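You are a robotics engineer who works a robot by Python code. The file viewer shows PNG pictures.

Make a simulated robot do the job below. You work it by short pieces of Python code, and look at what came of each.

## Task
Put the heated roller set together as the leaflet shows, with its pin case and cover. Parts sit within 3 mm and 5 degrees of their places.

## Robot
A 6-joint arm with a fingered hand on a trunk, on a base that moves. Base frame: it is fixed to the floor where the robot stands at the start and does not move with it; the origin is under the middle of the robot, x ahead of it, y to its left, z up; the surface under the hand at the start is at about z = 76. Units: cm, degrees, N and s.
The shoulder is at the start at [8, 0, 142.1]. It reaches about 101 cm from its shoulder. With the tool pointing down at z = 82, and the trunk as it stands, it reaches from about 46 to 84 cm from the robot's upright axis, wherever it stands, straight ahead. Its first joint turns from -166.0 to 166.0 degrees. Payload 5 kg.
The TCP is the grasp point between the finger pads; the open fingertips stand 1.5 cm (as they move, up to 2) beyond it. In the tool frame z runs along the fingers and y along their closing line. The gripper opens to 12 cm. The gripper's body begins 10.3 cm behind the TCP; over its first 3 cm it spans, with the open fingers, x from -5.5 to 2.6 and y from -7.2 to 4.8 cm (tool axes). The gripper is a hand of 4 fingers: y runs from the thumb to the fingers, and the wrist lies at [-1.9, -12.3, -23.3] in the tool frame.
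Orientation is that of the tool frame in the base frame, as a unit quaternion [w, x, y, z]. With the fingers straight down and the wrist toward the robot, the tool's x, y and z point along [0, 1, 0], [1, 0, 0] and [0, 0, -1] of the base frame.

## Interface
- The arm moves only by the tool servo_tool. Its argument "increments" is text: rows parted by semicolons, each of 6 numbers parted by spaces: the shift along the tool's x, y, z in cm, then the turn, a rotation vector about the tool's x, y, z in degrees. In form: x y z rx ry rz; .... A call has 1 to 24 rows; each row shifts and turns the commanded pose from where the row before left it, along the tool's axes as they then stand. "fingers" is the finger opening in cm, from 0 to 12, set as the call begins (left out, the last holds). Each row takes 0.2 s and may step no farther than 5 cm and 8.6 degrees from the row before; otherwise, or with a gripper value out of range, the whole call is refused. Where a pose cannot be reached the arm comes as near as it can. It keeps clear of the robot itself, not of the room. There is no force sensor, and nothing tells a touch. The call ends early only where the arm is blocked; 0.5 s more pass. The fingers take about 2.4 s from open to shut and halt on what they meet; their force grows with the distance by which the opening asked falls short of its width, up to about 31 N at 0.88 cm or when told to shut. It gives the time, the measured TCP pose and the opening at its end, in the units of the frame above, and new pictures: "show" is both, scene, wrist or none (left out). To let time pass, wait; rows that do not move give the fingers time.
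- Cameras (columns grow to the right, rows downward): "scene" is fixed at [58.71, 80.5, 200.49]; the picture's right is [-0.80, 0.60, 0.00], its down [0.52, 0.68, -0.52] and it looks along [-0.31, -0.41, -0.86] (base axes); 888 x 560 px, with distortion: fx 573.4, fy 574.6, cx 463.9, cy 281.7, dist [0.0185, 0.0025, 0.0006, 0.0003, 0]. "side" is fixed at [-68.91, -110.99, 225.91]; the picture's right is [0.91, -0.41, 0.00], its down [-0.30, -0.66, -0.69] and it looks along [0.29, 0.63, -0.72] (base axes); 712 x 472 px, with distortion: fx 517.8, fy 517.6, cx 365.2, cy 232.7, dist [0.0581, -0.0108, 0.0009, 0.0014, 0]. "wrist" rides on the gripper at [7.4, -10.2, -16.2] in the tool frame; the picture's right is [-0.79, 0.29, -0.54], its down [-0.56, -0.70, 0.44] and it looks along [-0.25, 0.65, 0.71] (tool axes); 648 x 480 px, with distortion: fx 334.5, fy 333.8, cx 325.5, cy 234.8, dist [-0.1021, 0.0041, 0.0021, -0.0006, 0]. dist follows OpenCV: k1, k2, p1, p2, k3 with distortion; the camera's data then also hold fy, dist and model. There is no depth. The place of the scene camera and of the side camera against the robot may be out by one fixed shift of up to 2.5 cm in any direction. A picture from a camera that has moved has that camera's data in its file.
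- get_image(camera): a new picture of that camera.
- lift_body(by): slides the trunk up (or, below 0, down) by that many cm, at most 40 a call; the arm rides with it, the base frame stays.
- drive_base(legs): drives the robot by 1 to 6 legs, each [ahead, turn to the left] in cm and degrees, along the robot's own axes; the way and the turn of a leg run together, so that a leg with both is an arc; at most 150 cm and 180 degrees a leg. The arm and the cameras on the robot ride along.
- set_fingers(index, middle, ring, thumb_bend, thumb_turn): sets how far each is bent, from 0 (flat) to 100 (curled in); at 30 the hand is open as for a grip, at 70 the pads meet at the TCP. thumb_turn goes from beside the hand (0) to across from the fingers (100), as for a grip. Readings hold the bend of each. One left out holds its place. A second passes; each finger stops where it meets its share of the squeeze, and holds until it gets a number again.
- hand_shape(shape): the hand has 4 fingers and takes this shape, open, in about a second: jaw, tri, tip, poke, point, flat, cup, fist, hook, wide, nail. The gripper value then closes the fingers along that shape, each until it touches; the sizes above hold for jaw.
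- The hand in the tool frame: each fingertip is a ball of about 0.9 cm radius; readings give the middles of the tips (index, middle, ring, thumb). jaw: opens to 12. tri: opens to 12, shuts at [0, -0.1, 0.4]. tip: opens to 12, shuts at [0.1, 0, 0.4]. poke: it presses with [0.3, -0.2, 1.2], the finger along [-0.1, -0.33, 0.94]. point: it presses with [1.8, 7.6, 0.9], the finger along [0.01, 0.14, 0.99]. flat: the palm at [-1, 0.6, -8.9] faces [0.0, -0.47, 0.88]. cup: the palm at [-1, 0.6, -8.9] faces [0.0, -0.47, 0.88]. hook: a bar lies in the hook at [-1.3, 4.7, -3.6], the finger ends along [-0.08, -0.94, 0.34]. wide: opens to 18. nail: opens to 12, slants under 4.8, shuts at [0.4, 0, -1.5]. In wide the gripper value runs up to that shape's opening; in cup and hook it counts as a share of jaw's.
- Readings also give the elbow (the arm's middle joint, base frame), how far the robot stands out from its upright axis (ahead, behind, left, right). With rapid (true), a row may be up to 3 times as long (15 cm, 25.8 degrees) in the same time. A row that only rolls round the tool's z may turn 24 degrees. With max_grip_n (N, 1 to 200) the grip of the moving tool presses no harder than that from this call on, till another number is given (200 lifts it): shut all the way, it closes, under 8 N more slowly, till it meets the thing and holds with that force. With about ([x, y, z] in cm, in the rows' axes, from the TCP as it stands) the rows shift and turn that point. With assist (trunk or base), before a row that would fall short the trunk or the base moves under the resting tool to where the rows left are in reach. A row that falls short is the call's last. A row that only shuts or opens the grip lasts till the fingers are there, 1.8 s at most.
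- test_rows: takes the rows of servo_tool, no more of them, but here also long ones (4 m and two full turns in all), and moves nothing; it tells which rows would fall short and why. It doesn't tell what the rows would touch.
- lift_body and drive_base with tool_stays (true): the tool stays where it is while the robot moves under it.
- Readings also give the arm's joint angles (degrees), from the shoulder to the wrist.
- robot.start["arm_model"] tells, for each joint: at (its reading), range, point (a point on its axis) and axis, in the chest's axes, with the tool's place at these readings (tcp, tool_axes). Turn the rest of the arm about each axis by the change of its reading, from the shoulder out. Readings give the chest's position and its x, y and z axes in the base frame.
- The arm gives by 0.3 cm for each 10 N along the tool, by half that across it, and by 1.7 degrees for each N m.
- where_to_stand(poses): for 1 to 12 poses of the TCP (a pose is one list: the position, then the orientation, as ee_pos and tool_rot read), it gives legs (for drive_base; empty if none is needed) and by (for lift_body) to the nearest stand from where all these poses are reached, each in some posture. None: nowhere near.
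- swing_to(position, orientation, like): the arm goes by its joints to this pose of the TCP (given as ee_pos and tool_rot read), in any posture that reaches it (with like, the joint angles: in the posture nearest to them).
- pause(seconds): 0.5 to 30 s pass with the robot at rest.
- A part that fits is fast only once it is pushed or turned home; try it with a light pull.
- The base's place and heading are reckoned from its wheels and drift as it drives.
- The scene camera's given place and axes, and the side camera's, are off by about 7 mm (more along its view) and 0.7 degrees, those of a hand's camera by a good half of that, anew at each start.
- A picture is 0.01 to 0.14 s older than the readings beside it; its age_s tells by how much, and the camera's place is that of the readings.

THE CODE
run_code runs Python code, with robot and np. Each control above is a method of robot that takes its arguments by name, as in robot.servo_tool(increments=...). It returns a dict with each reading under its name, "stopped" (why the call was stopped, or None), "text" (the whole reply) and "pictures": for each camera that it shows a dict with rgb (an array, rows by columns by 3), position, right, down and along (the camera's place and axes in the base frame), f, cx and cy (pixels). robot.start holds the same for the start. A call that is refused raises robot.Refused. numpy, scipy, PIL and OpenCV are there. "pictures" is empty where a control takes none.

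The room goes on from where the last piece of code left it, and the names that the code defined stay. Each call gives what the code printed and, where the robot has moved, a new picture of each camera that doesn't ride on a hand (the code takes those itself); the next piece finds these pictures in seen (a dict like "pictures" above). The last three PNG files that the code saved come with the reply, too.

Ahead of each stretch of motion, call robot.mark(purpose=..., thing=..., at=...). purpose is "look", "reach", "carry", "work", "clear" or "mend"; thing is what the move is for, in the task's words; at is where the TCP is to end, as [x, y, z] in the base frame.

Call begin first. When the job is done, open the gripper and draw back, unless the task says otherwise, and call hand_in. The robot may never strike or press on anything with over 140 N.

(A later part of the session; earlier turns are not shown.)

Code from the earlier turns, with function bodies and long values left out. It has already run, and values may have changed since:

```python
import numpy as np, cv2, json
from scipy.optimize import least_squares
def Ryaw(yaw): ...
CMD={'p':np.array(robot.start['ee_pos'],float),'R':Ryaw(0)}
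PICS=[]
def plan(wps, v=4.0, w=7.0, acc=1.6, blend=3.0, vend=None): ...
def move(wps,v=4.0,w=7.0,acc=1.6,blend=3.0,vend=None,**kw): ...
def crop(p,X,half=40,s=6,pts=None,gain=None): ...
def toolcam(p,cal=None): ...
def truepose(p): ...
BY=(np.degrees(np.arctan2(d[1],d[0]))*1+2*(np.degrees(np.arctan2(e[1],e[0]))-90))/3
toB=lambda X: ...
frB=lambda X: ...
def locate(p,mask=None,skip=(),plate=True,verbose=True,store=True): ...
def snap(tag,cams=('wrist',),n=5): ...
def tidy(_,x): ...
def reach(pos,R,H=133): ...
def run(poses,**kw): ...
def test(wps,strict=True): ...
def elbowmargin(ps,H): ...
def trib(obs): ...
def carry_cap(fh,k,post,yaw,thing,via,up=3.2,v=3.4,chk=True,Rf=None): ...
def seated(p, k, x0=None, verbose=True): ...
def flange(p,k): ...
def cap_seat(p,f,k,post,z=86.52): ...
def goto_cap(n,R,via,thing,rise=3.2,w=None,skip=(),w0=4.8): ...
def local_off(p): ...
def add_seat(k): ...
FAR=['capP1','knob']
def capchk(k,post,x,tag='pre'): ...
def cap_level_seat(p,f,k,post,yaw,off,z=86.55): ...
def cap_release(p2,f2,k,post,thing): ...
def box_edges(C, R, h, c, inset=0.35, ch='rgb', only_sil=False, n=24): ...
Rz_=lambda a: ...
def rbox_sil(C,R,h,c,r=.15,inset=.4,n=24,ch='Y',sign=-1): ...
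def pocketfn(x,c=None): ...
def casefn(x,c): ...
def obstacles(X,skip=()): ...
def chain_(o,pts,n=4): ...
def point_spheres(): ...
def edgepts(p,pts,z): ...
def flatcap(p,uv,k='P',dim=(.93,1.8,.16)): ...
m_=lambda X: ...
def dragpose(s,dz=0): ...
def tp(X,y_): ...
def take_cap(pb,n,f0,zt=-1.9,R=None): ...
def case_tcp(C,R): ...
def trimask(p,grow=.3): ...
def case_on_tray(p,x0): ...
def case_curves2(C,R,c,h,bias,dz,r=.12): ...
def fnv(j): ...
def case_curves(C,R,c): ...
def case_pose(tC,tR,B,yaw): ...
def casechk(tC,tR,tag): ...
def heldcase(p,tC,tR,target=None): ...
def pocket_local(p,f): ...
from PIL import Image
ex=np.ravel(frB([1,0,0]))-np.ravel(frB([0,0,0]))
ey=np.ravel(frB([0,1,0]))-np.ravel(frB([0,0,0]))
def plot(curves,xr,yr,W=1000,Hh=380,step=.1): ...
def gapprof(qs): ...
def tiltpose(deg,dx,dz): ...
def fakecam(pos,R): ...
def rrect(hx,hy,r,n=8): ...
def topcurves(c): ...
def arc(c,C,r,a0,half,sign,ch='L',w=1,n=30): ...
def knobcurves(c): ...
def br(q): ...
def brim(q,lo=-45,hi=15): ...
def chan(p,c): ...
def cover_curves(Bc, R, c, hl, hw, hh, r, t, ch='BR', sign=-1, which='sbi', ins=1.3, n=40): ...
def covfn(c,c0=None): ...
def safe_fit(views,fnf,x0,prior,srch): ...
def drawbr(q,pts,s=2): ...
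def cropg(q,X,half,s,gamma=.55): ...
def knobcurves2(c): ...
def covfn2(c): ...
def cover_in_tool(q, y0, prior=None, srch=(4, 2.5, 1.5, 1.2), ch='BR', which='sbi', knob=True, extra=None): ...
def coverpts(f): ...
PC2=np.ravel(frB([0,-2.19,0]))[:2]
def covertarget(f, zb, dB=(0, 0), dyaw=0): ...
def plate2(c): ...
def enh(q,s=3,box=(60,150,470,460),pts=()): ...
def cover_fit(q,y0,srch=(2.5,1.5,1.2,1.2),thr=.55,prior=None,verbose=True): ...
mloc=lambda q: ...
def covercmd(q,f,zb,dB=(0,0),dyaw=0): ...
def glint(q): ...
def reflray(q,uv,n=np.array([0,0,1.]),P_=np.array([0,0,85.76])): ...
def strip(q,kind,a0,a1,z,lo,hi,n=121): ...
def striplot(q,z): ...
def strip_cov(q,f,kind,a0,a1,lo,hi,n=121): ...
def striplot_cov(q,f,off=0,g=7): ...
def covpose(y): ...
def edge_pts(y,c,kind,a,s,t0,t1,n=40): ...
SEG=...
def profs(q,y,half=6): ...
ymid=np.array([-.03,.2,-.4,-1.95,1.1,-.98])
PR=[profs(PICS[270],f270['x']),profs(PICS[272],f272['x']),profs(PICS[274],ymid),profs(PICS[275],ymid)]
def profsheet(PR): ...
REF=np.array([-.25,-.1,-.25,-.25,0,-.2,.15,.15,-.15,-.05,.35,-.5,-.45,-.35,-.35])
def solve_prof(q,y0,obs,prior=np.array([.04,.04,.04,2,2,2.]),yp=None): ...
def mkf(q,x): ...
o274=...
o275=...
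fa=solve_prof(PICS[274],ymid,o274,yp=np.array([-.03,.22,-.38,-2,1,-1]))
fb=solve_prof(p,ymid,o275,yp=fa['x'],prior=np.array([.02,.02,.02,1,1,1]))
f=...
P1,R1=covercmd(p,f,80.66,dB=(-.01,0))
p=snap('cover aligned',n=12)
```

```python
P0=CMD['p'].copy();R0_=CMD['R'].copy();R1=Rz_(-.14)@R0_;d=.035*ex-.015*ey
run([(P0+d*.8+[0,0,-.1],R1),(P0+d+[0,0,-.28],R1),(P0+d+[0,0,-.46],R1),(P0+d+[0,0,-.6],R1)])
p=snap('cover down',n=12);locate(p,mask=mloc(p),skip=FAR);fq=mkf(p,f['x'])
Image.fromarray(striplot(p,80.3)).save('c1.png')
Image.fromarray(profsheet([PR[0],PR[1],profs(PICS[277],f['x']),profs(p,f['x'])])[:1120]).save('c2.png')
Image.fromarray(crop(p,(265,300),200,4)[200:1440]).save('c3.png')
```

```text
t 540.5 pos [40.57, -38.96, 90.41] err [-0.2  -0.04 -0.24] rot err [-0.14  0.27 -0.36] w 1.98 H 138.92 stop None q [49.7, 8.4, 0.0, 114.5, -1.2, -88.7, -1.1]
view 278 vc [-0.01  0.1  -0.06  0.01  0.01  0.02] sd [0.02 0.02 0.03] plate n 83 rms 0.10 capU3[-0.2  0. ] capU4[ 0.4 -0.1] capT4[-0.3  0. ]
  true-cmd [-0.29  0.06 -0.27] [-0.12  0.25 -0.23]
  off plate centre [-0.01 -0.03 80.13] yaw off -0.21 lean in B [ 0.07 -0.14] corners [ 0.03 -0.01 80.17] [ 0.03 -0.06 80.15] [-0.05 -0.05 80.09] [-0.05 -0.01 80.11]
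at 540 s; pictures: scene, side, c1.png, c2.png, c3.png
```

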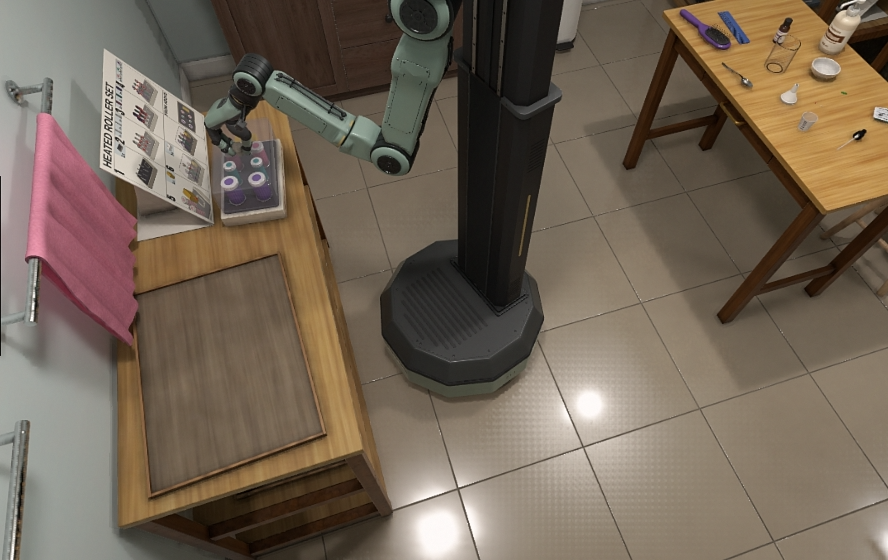

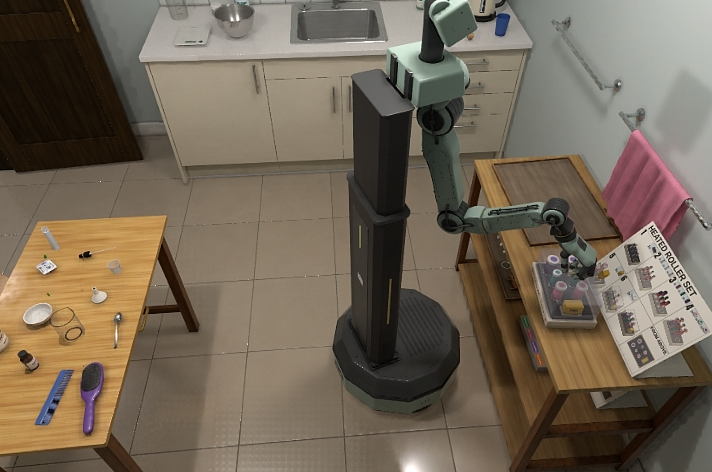

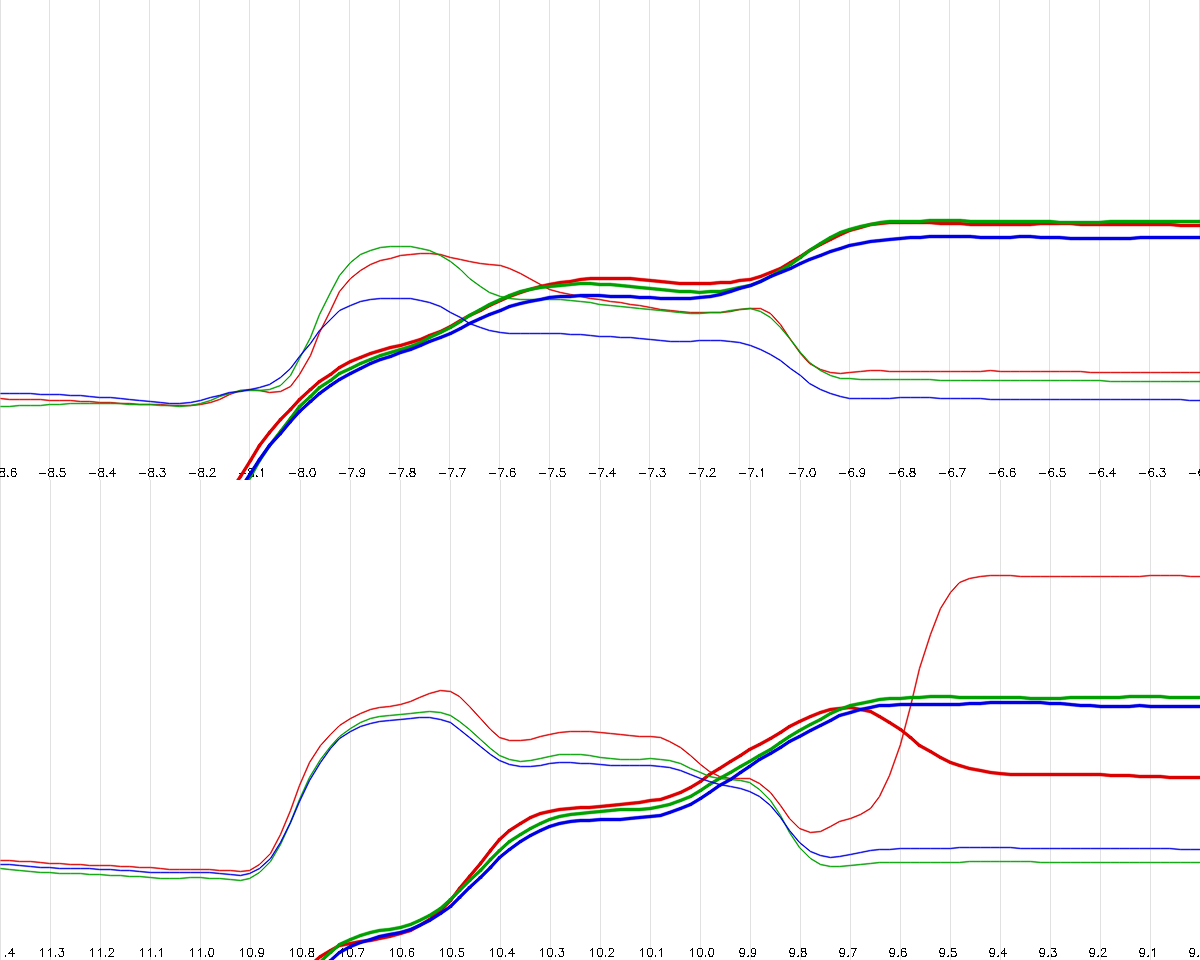

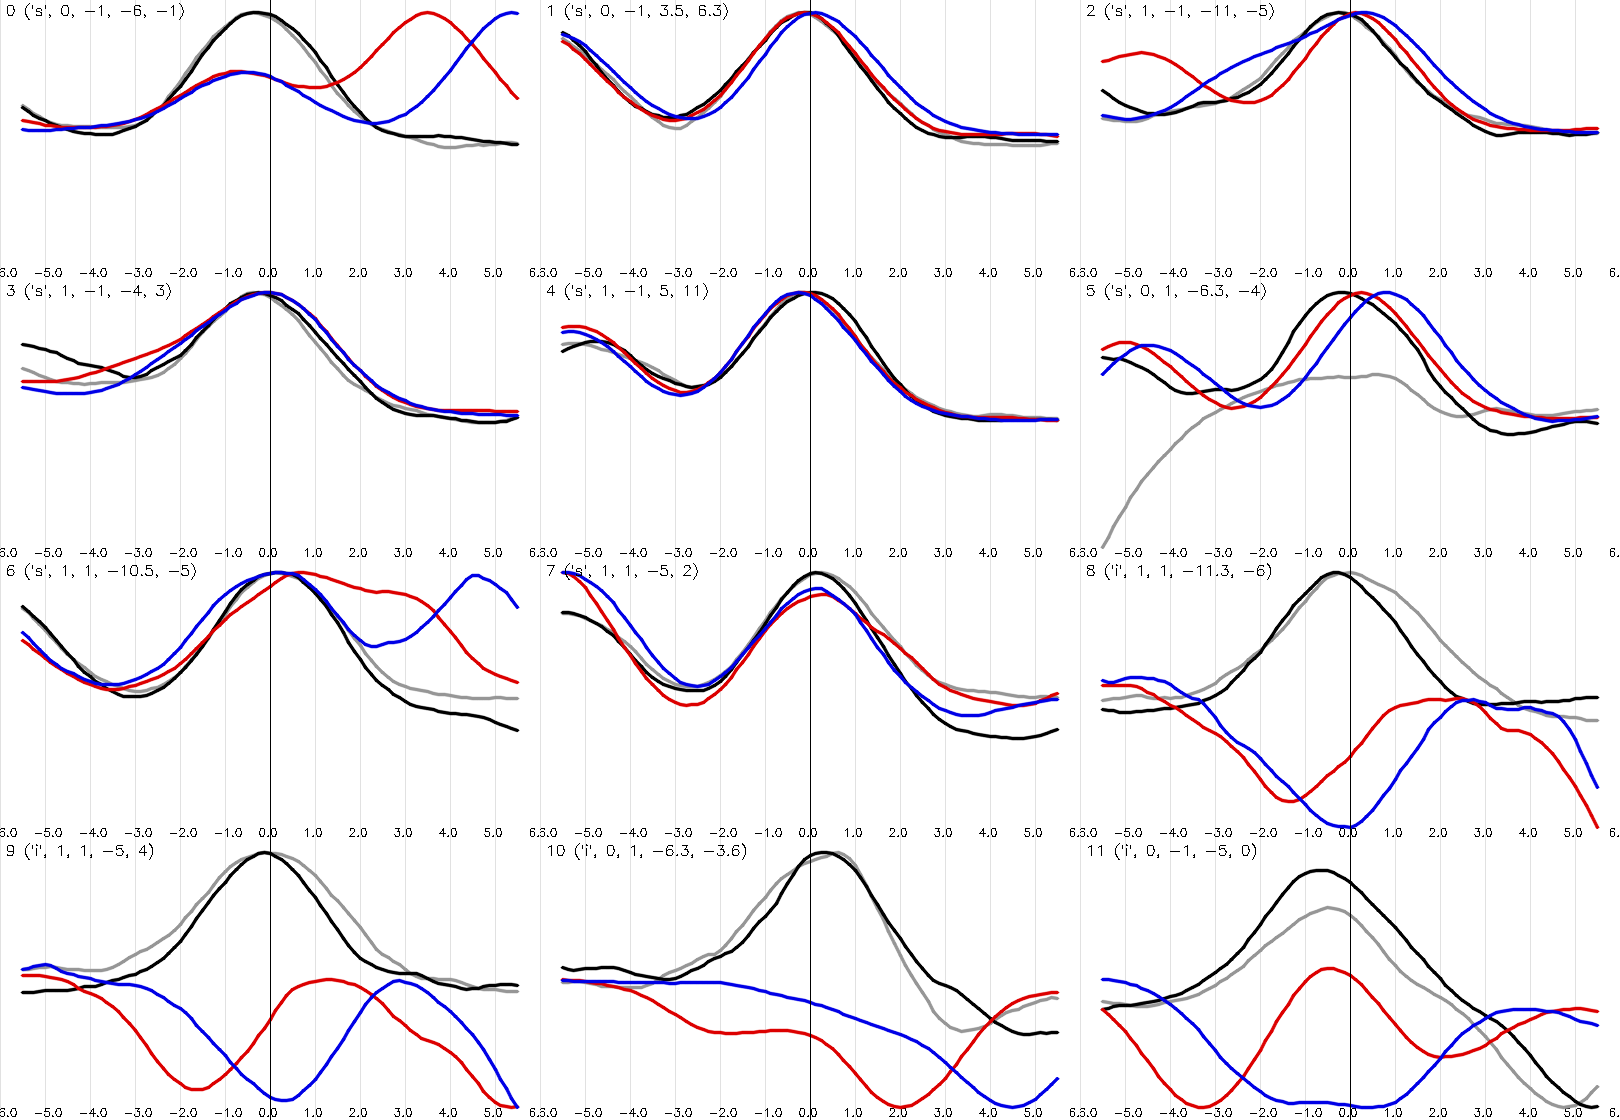

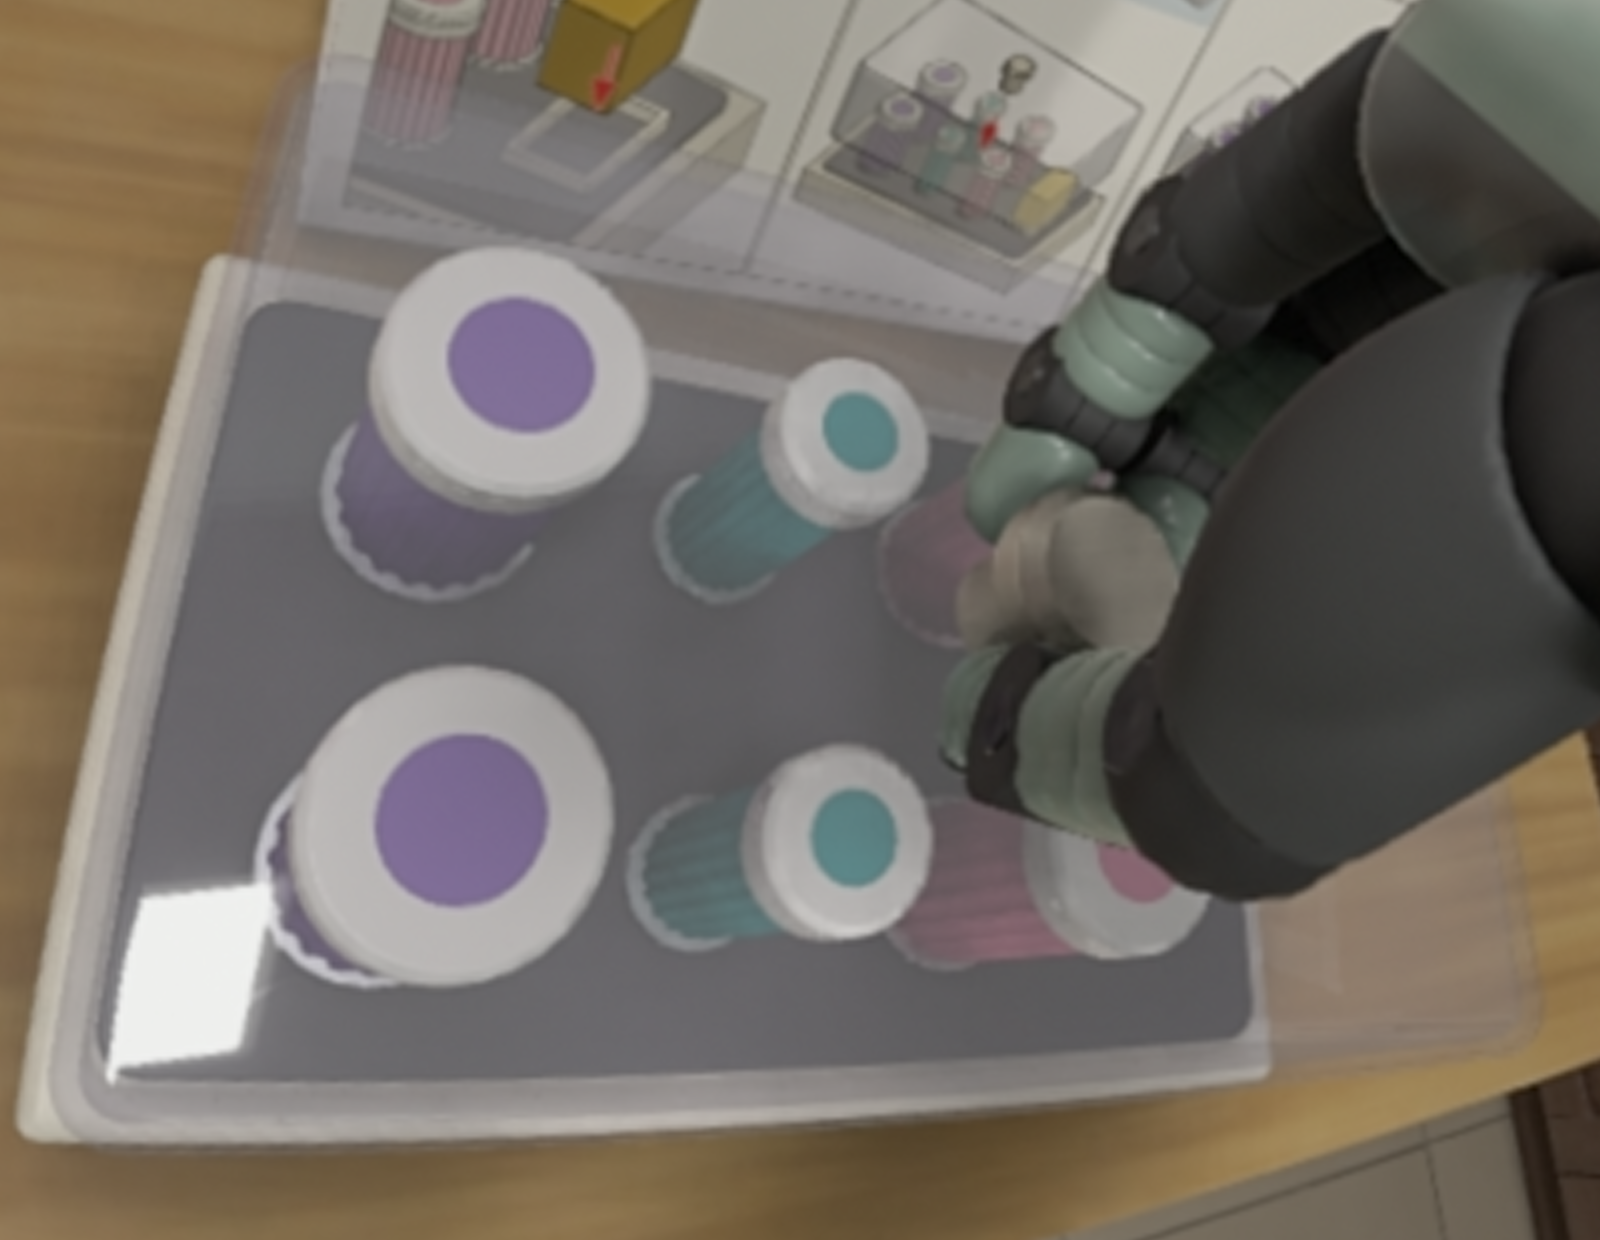

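```python
P0=CMD['p'].copy();R0_=CMD['R'].copy();d=.03*ey
run([(P0+d*.6+[0,0,-.12],R0_),(P0+d+[0,0,-.24],R0_),(P0+d+[0,0,-.32],R0_)])
p=snap('cover home',n=12);locate(p,mask=mloc(p),skip=FAR);fq=mkf(p,f['x'])
Image.fromarray(striplot(p,80.3)).save('c1.png')
Image.fromarray(profsheet([PR[0],profs(PICS[277],f['x']),profs(PICS[278],f['x']),profs(p,f['x'])])[:1120]).save('c2.png')
```

```text
t 541.1 pos [40.59, -38.99, 90.41] err [-0.19 -0.1   0.08] rot err [-0.2   0.13 -0.33] w 1.89 H 138.92 stop None q [49.7, 8.4, 0.0, 114.5, -1.2, -88.4, -1.0]
view 279 vc [-0.01  0.11 -0.16  0.    0.01 -0.02] sd [0.02 0.02 0.03] plate n 82 rms 0.08 capU3[-0.3  0.1] capU4[ 0.5 -0.1] capT4[-0.3  0. ]
  true-cmd [-0.28 -0.01  0.05] [-0.2   0.07 -0.28]
  off plate centre [ 0.06 -0.06 80.13] yaw off -0.25 lean in B [-0.12 -0.15] corners [ 0.12 -0.03 80.15] [ 0.12 -0.09 80.18] [ 0.01 -0.09 80.12] [ 0.01 -0.03 80.09]
at 541 s; pictures: scene, side, c1.png, c2.png
```

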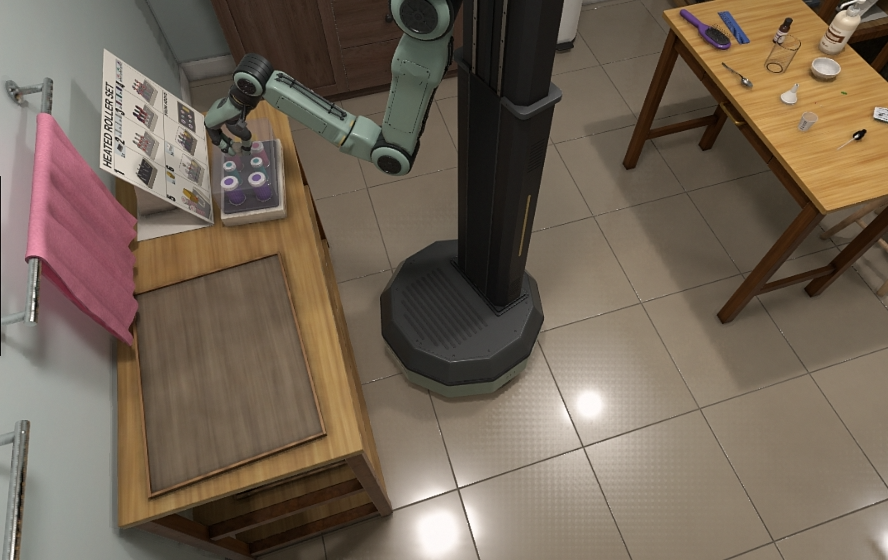

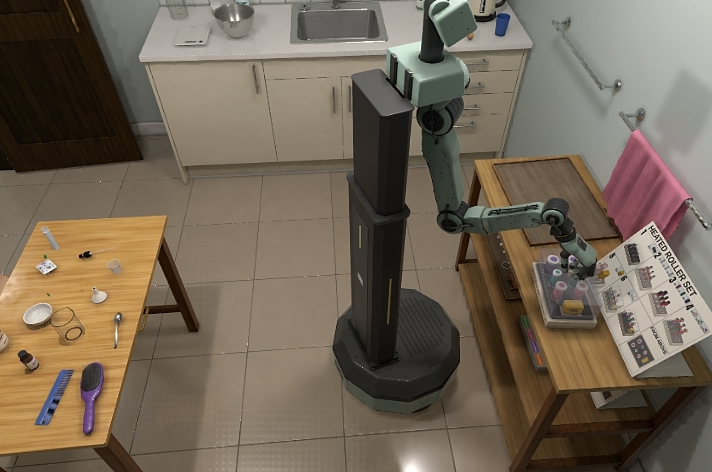

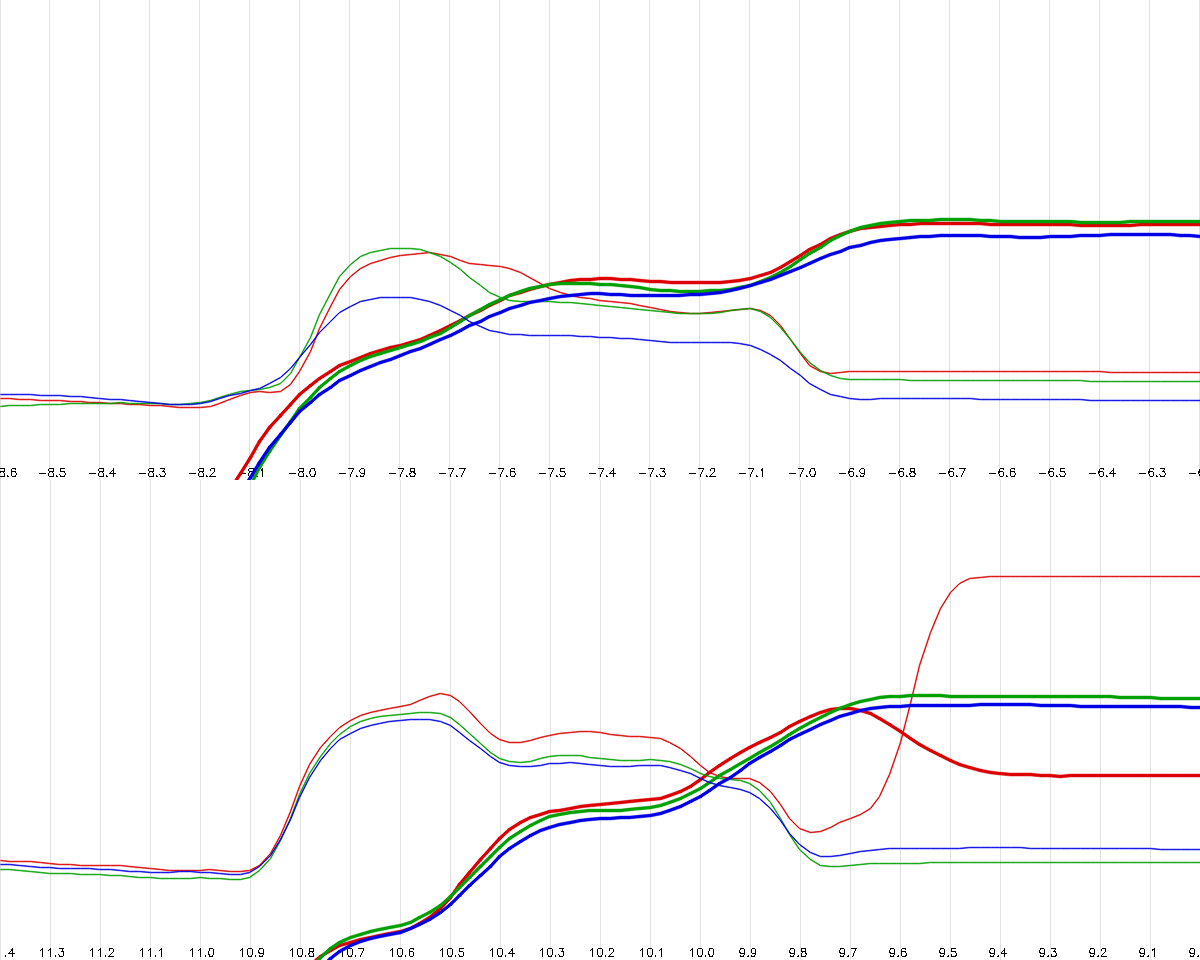

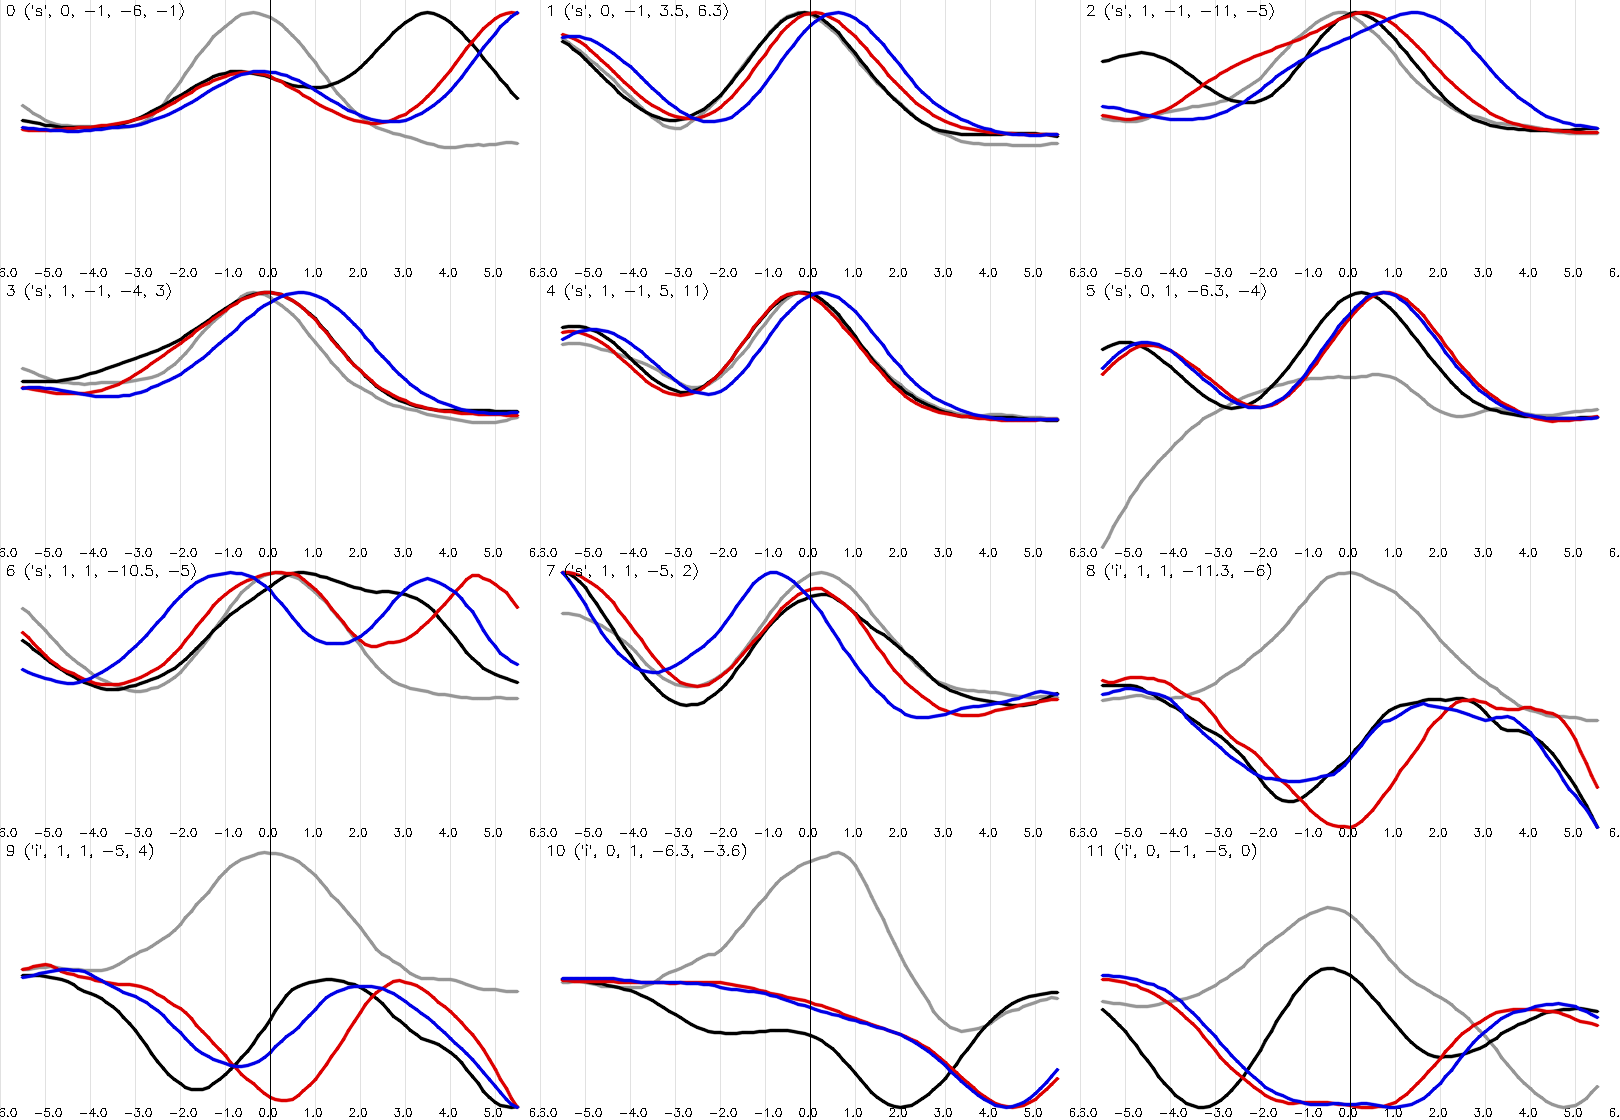

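```python
P0=CMD['p'].copy();R0_=CMD['R'].copy()
Pend=np.ravel(frB([-12,1.5,99.]));print(Pend,[reach(Pend,Ryaw(y_),138.9) for y_ in(-50,-40,-30)])
robot.mark(purpose='clear',thing='cover',at=tidy(0,Pend))
run([(P0+[0,0,.28],R0_),(P0+[0,0,.45],R0_),(P0+[0,0,.7],R0_)],fingers=5.2)
p=snap('cover released',n=12);locate(p,mask=mloc(p),skip=FAR)
Image.fromarray(striplot(p,80.3)).save('c1.png')
Image.fromarray(crop(p,(265,300),200,4)[200:1440]).save('c2.png')
```

```text
[ 31.38 -30.5   99.  ] ['el142 w-104', 'el141 w-105', 'el139 w-107']
t 542.2 pos [40.43, -38.83, 90.56] err [-0.35  0.06 -0.47] rot err [-0.17  0.38 -0.32] w 3.43 H 138.91 stop None q [49.6, 8.6, 0.0, 114.8, -1.3, -89.3, -1.1]
view 280 vc [-0.04  0.06 -0.06 -0.02  0.01  0.04] sd [0.02 0.02 0.03] plate n 83 rms 0.07 capU3[-0.2  0.2] capU4[ 0.4 -0. ] capT4[-0.3  0. ]
  true-cmd [-0.28  0.11 -0.42] [-0.03  0.38 -0.21]
at 542 s; pictures: scene, side, c1.png, c2.png
```

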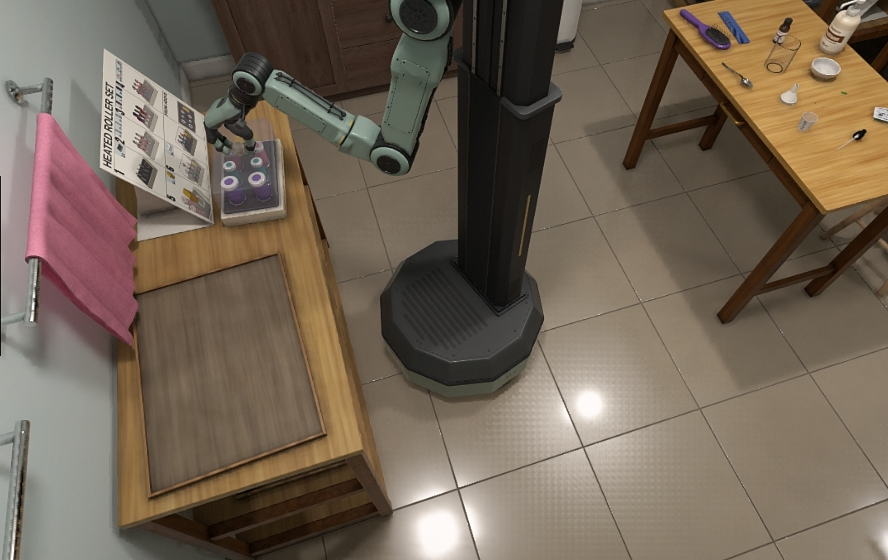

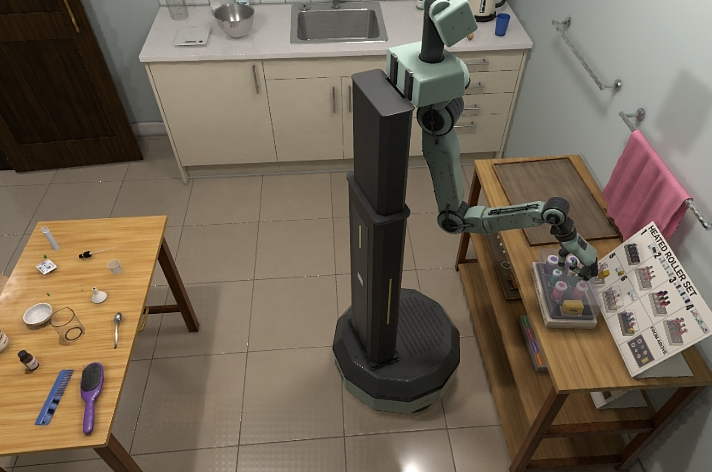

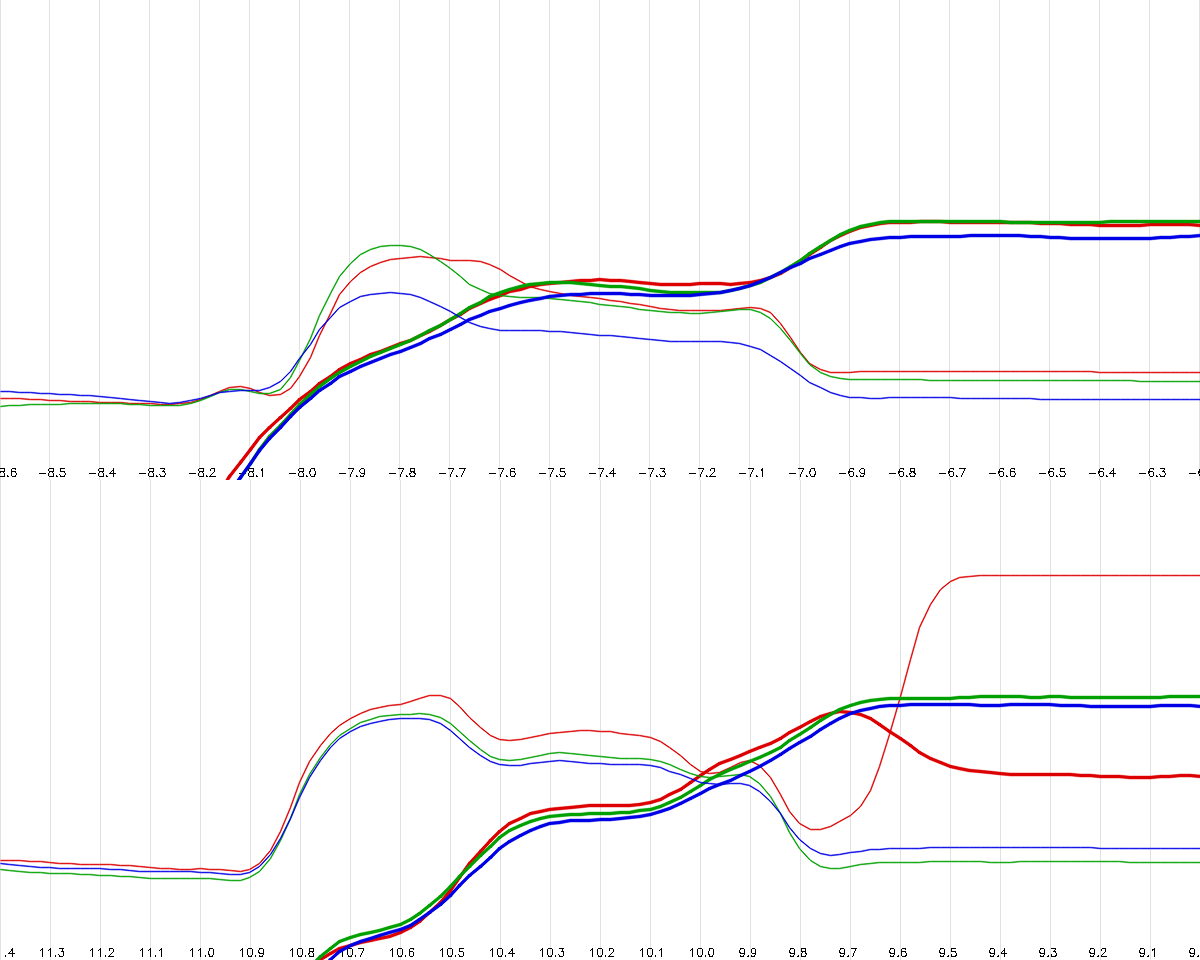

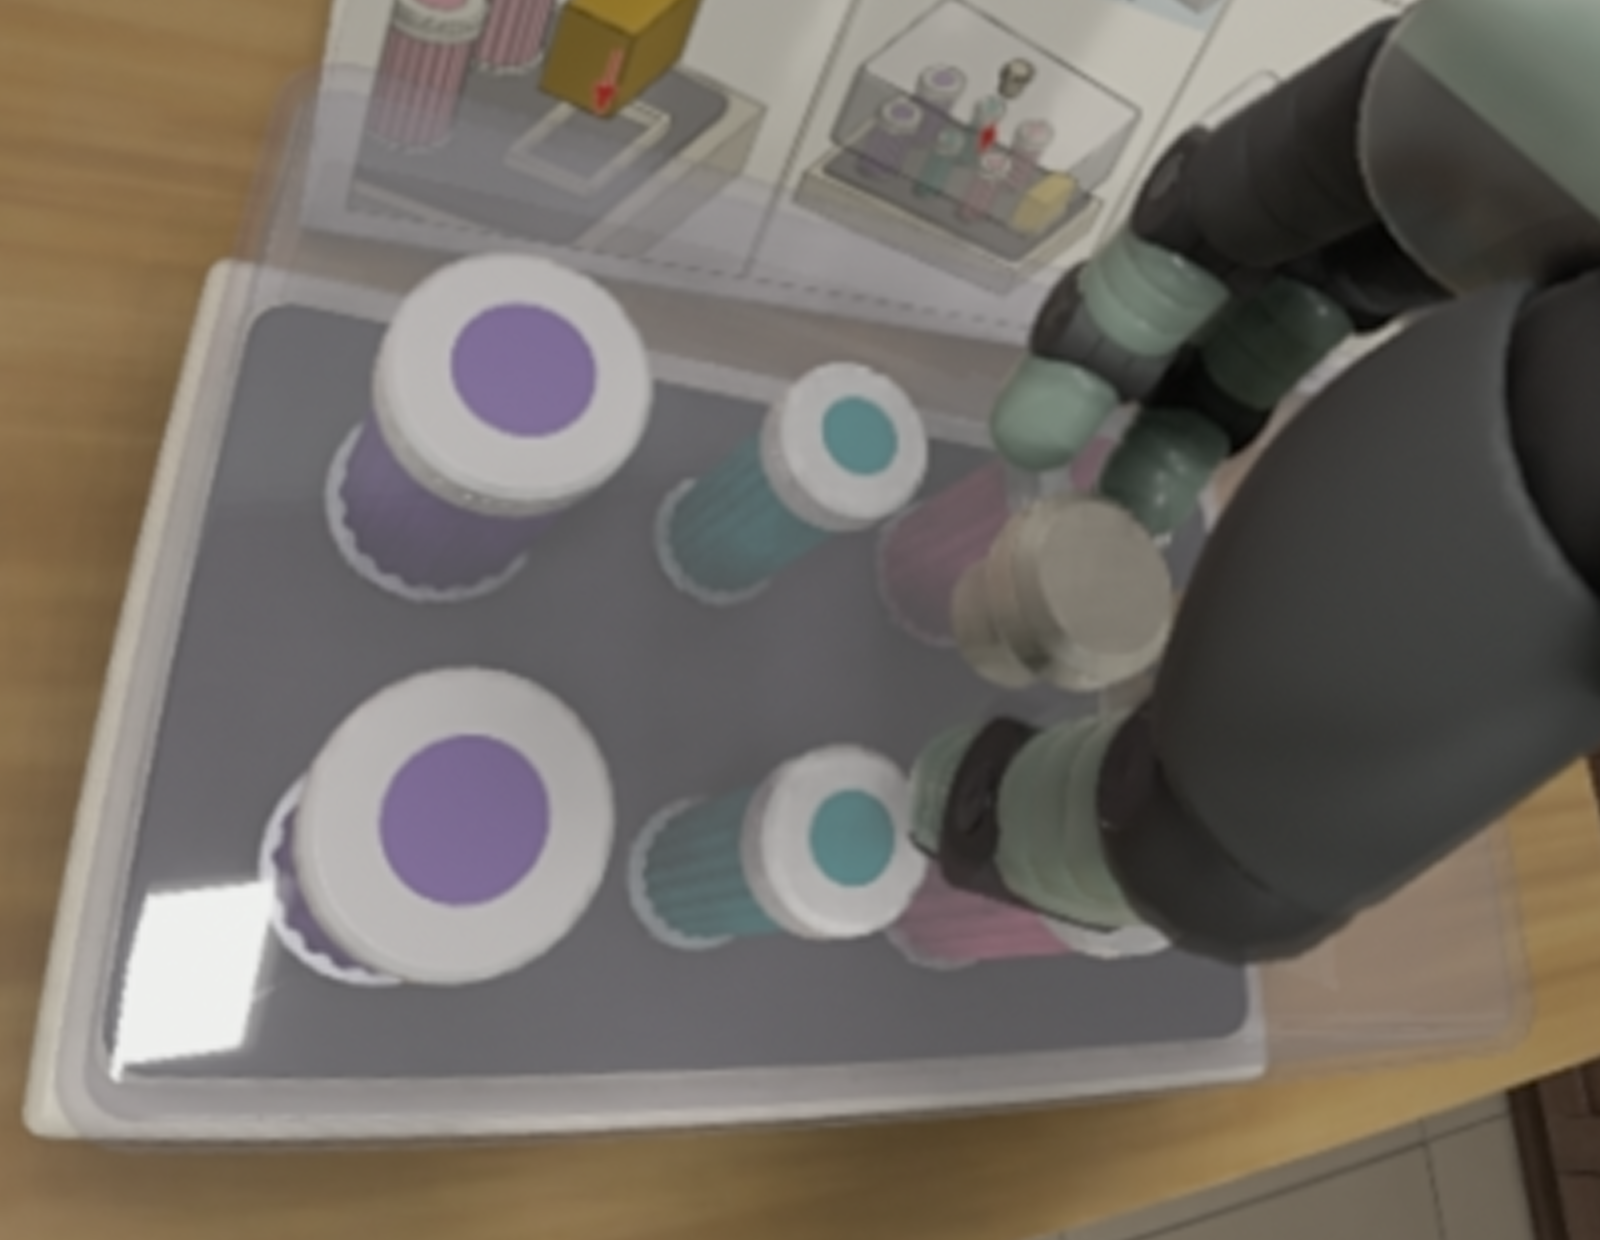

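```python
P0=CMD['p'].copy();Pend=np.ravel(frB([-9.5,0,101.]))
wps=[(P0+[0,0,5],CMD['R']),(Pend,Ryaw(-45))]
print(Pend,reach(Pend,Ryaw(-45),138.9),elbowmargin(plan(wps),138.9));test(wps)
robot.mark(purpose='clear',thing='cover',at=tidy(0,Pend))
move(wps,v=2.6,acc=1.0,blend=2,fingers=8)
pf=snap('final',n=12);locate(pf,mask=mloc(pf),skip=FAR)
Image.fromarray(crop(pf,(324,240),324,2)[168:1128]).save('c1.png')
Image.fromarray(crop(pf,np.r_[PC2,83.],170,5)).save('c2.png')
```

```text
[ 32.98 -32.93 101.  ] el139 w-108 [12.8 13.6 13.6 12.4 11.2 10.4 10.2]
t 544.6 pos [32.85, -32.91, 100.75] err [-0.13  0.02 -0.25] rot err [ 0.12  0.3  -0.13] w 7.66 H 138.91 stop None q [57.1, 5.0, 0.0, 139.7, 8.0, -108.4, -8.0]
view 281 vc [-0.03  0.01 -0.24  0.03  0.09  0.  ] sd [0.04 0.04 0.07] plate n 63 rms 0.10 capU3[0.  0.2] capU4[ 0.3 -0.1] capT3[-0.1  0. ] capT4[ 0.1 -0.1]
  true-cmd [-0.28  0.06 -0.41] [ 0.02  0.19 -0.04]
at 545 s; pictures: scene, side, c1.png, c2.png
```

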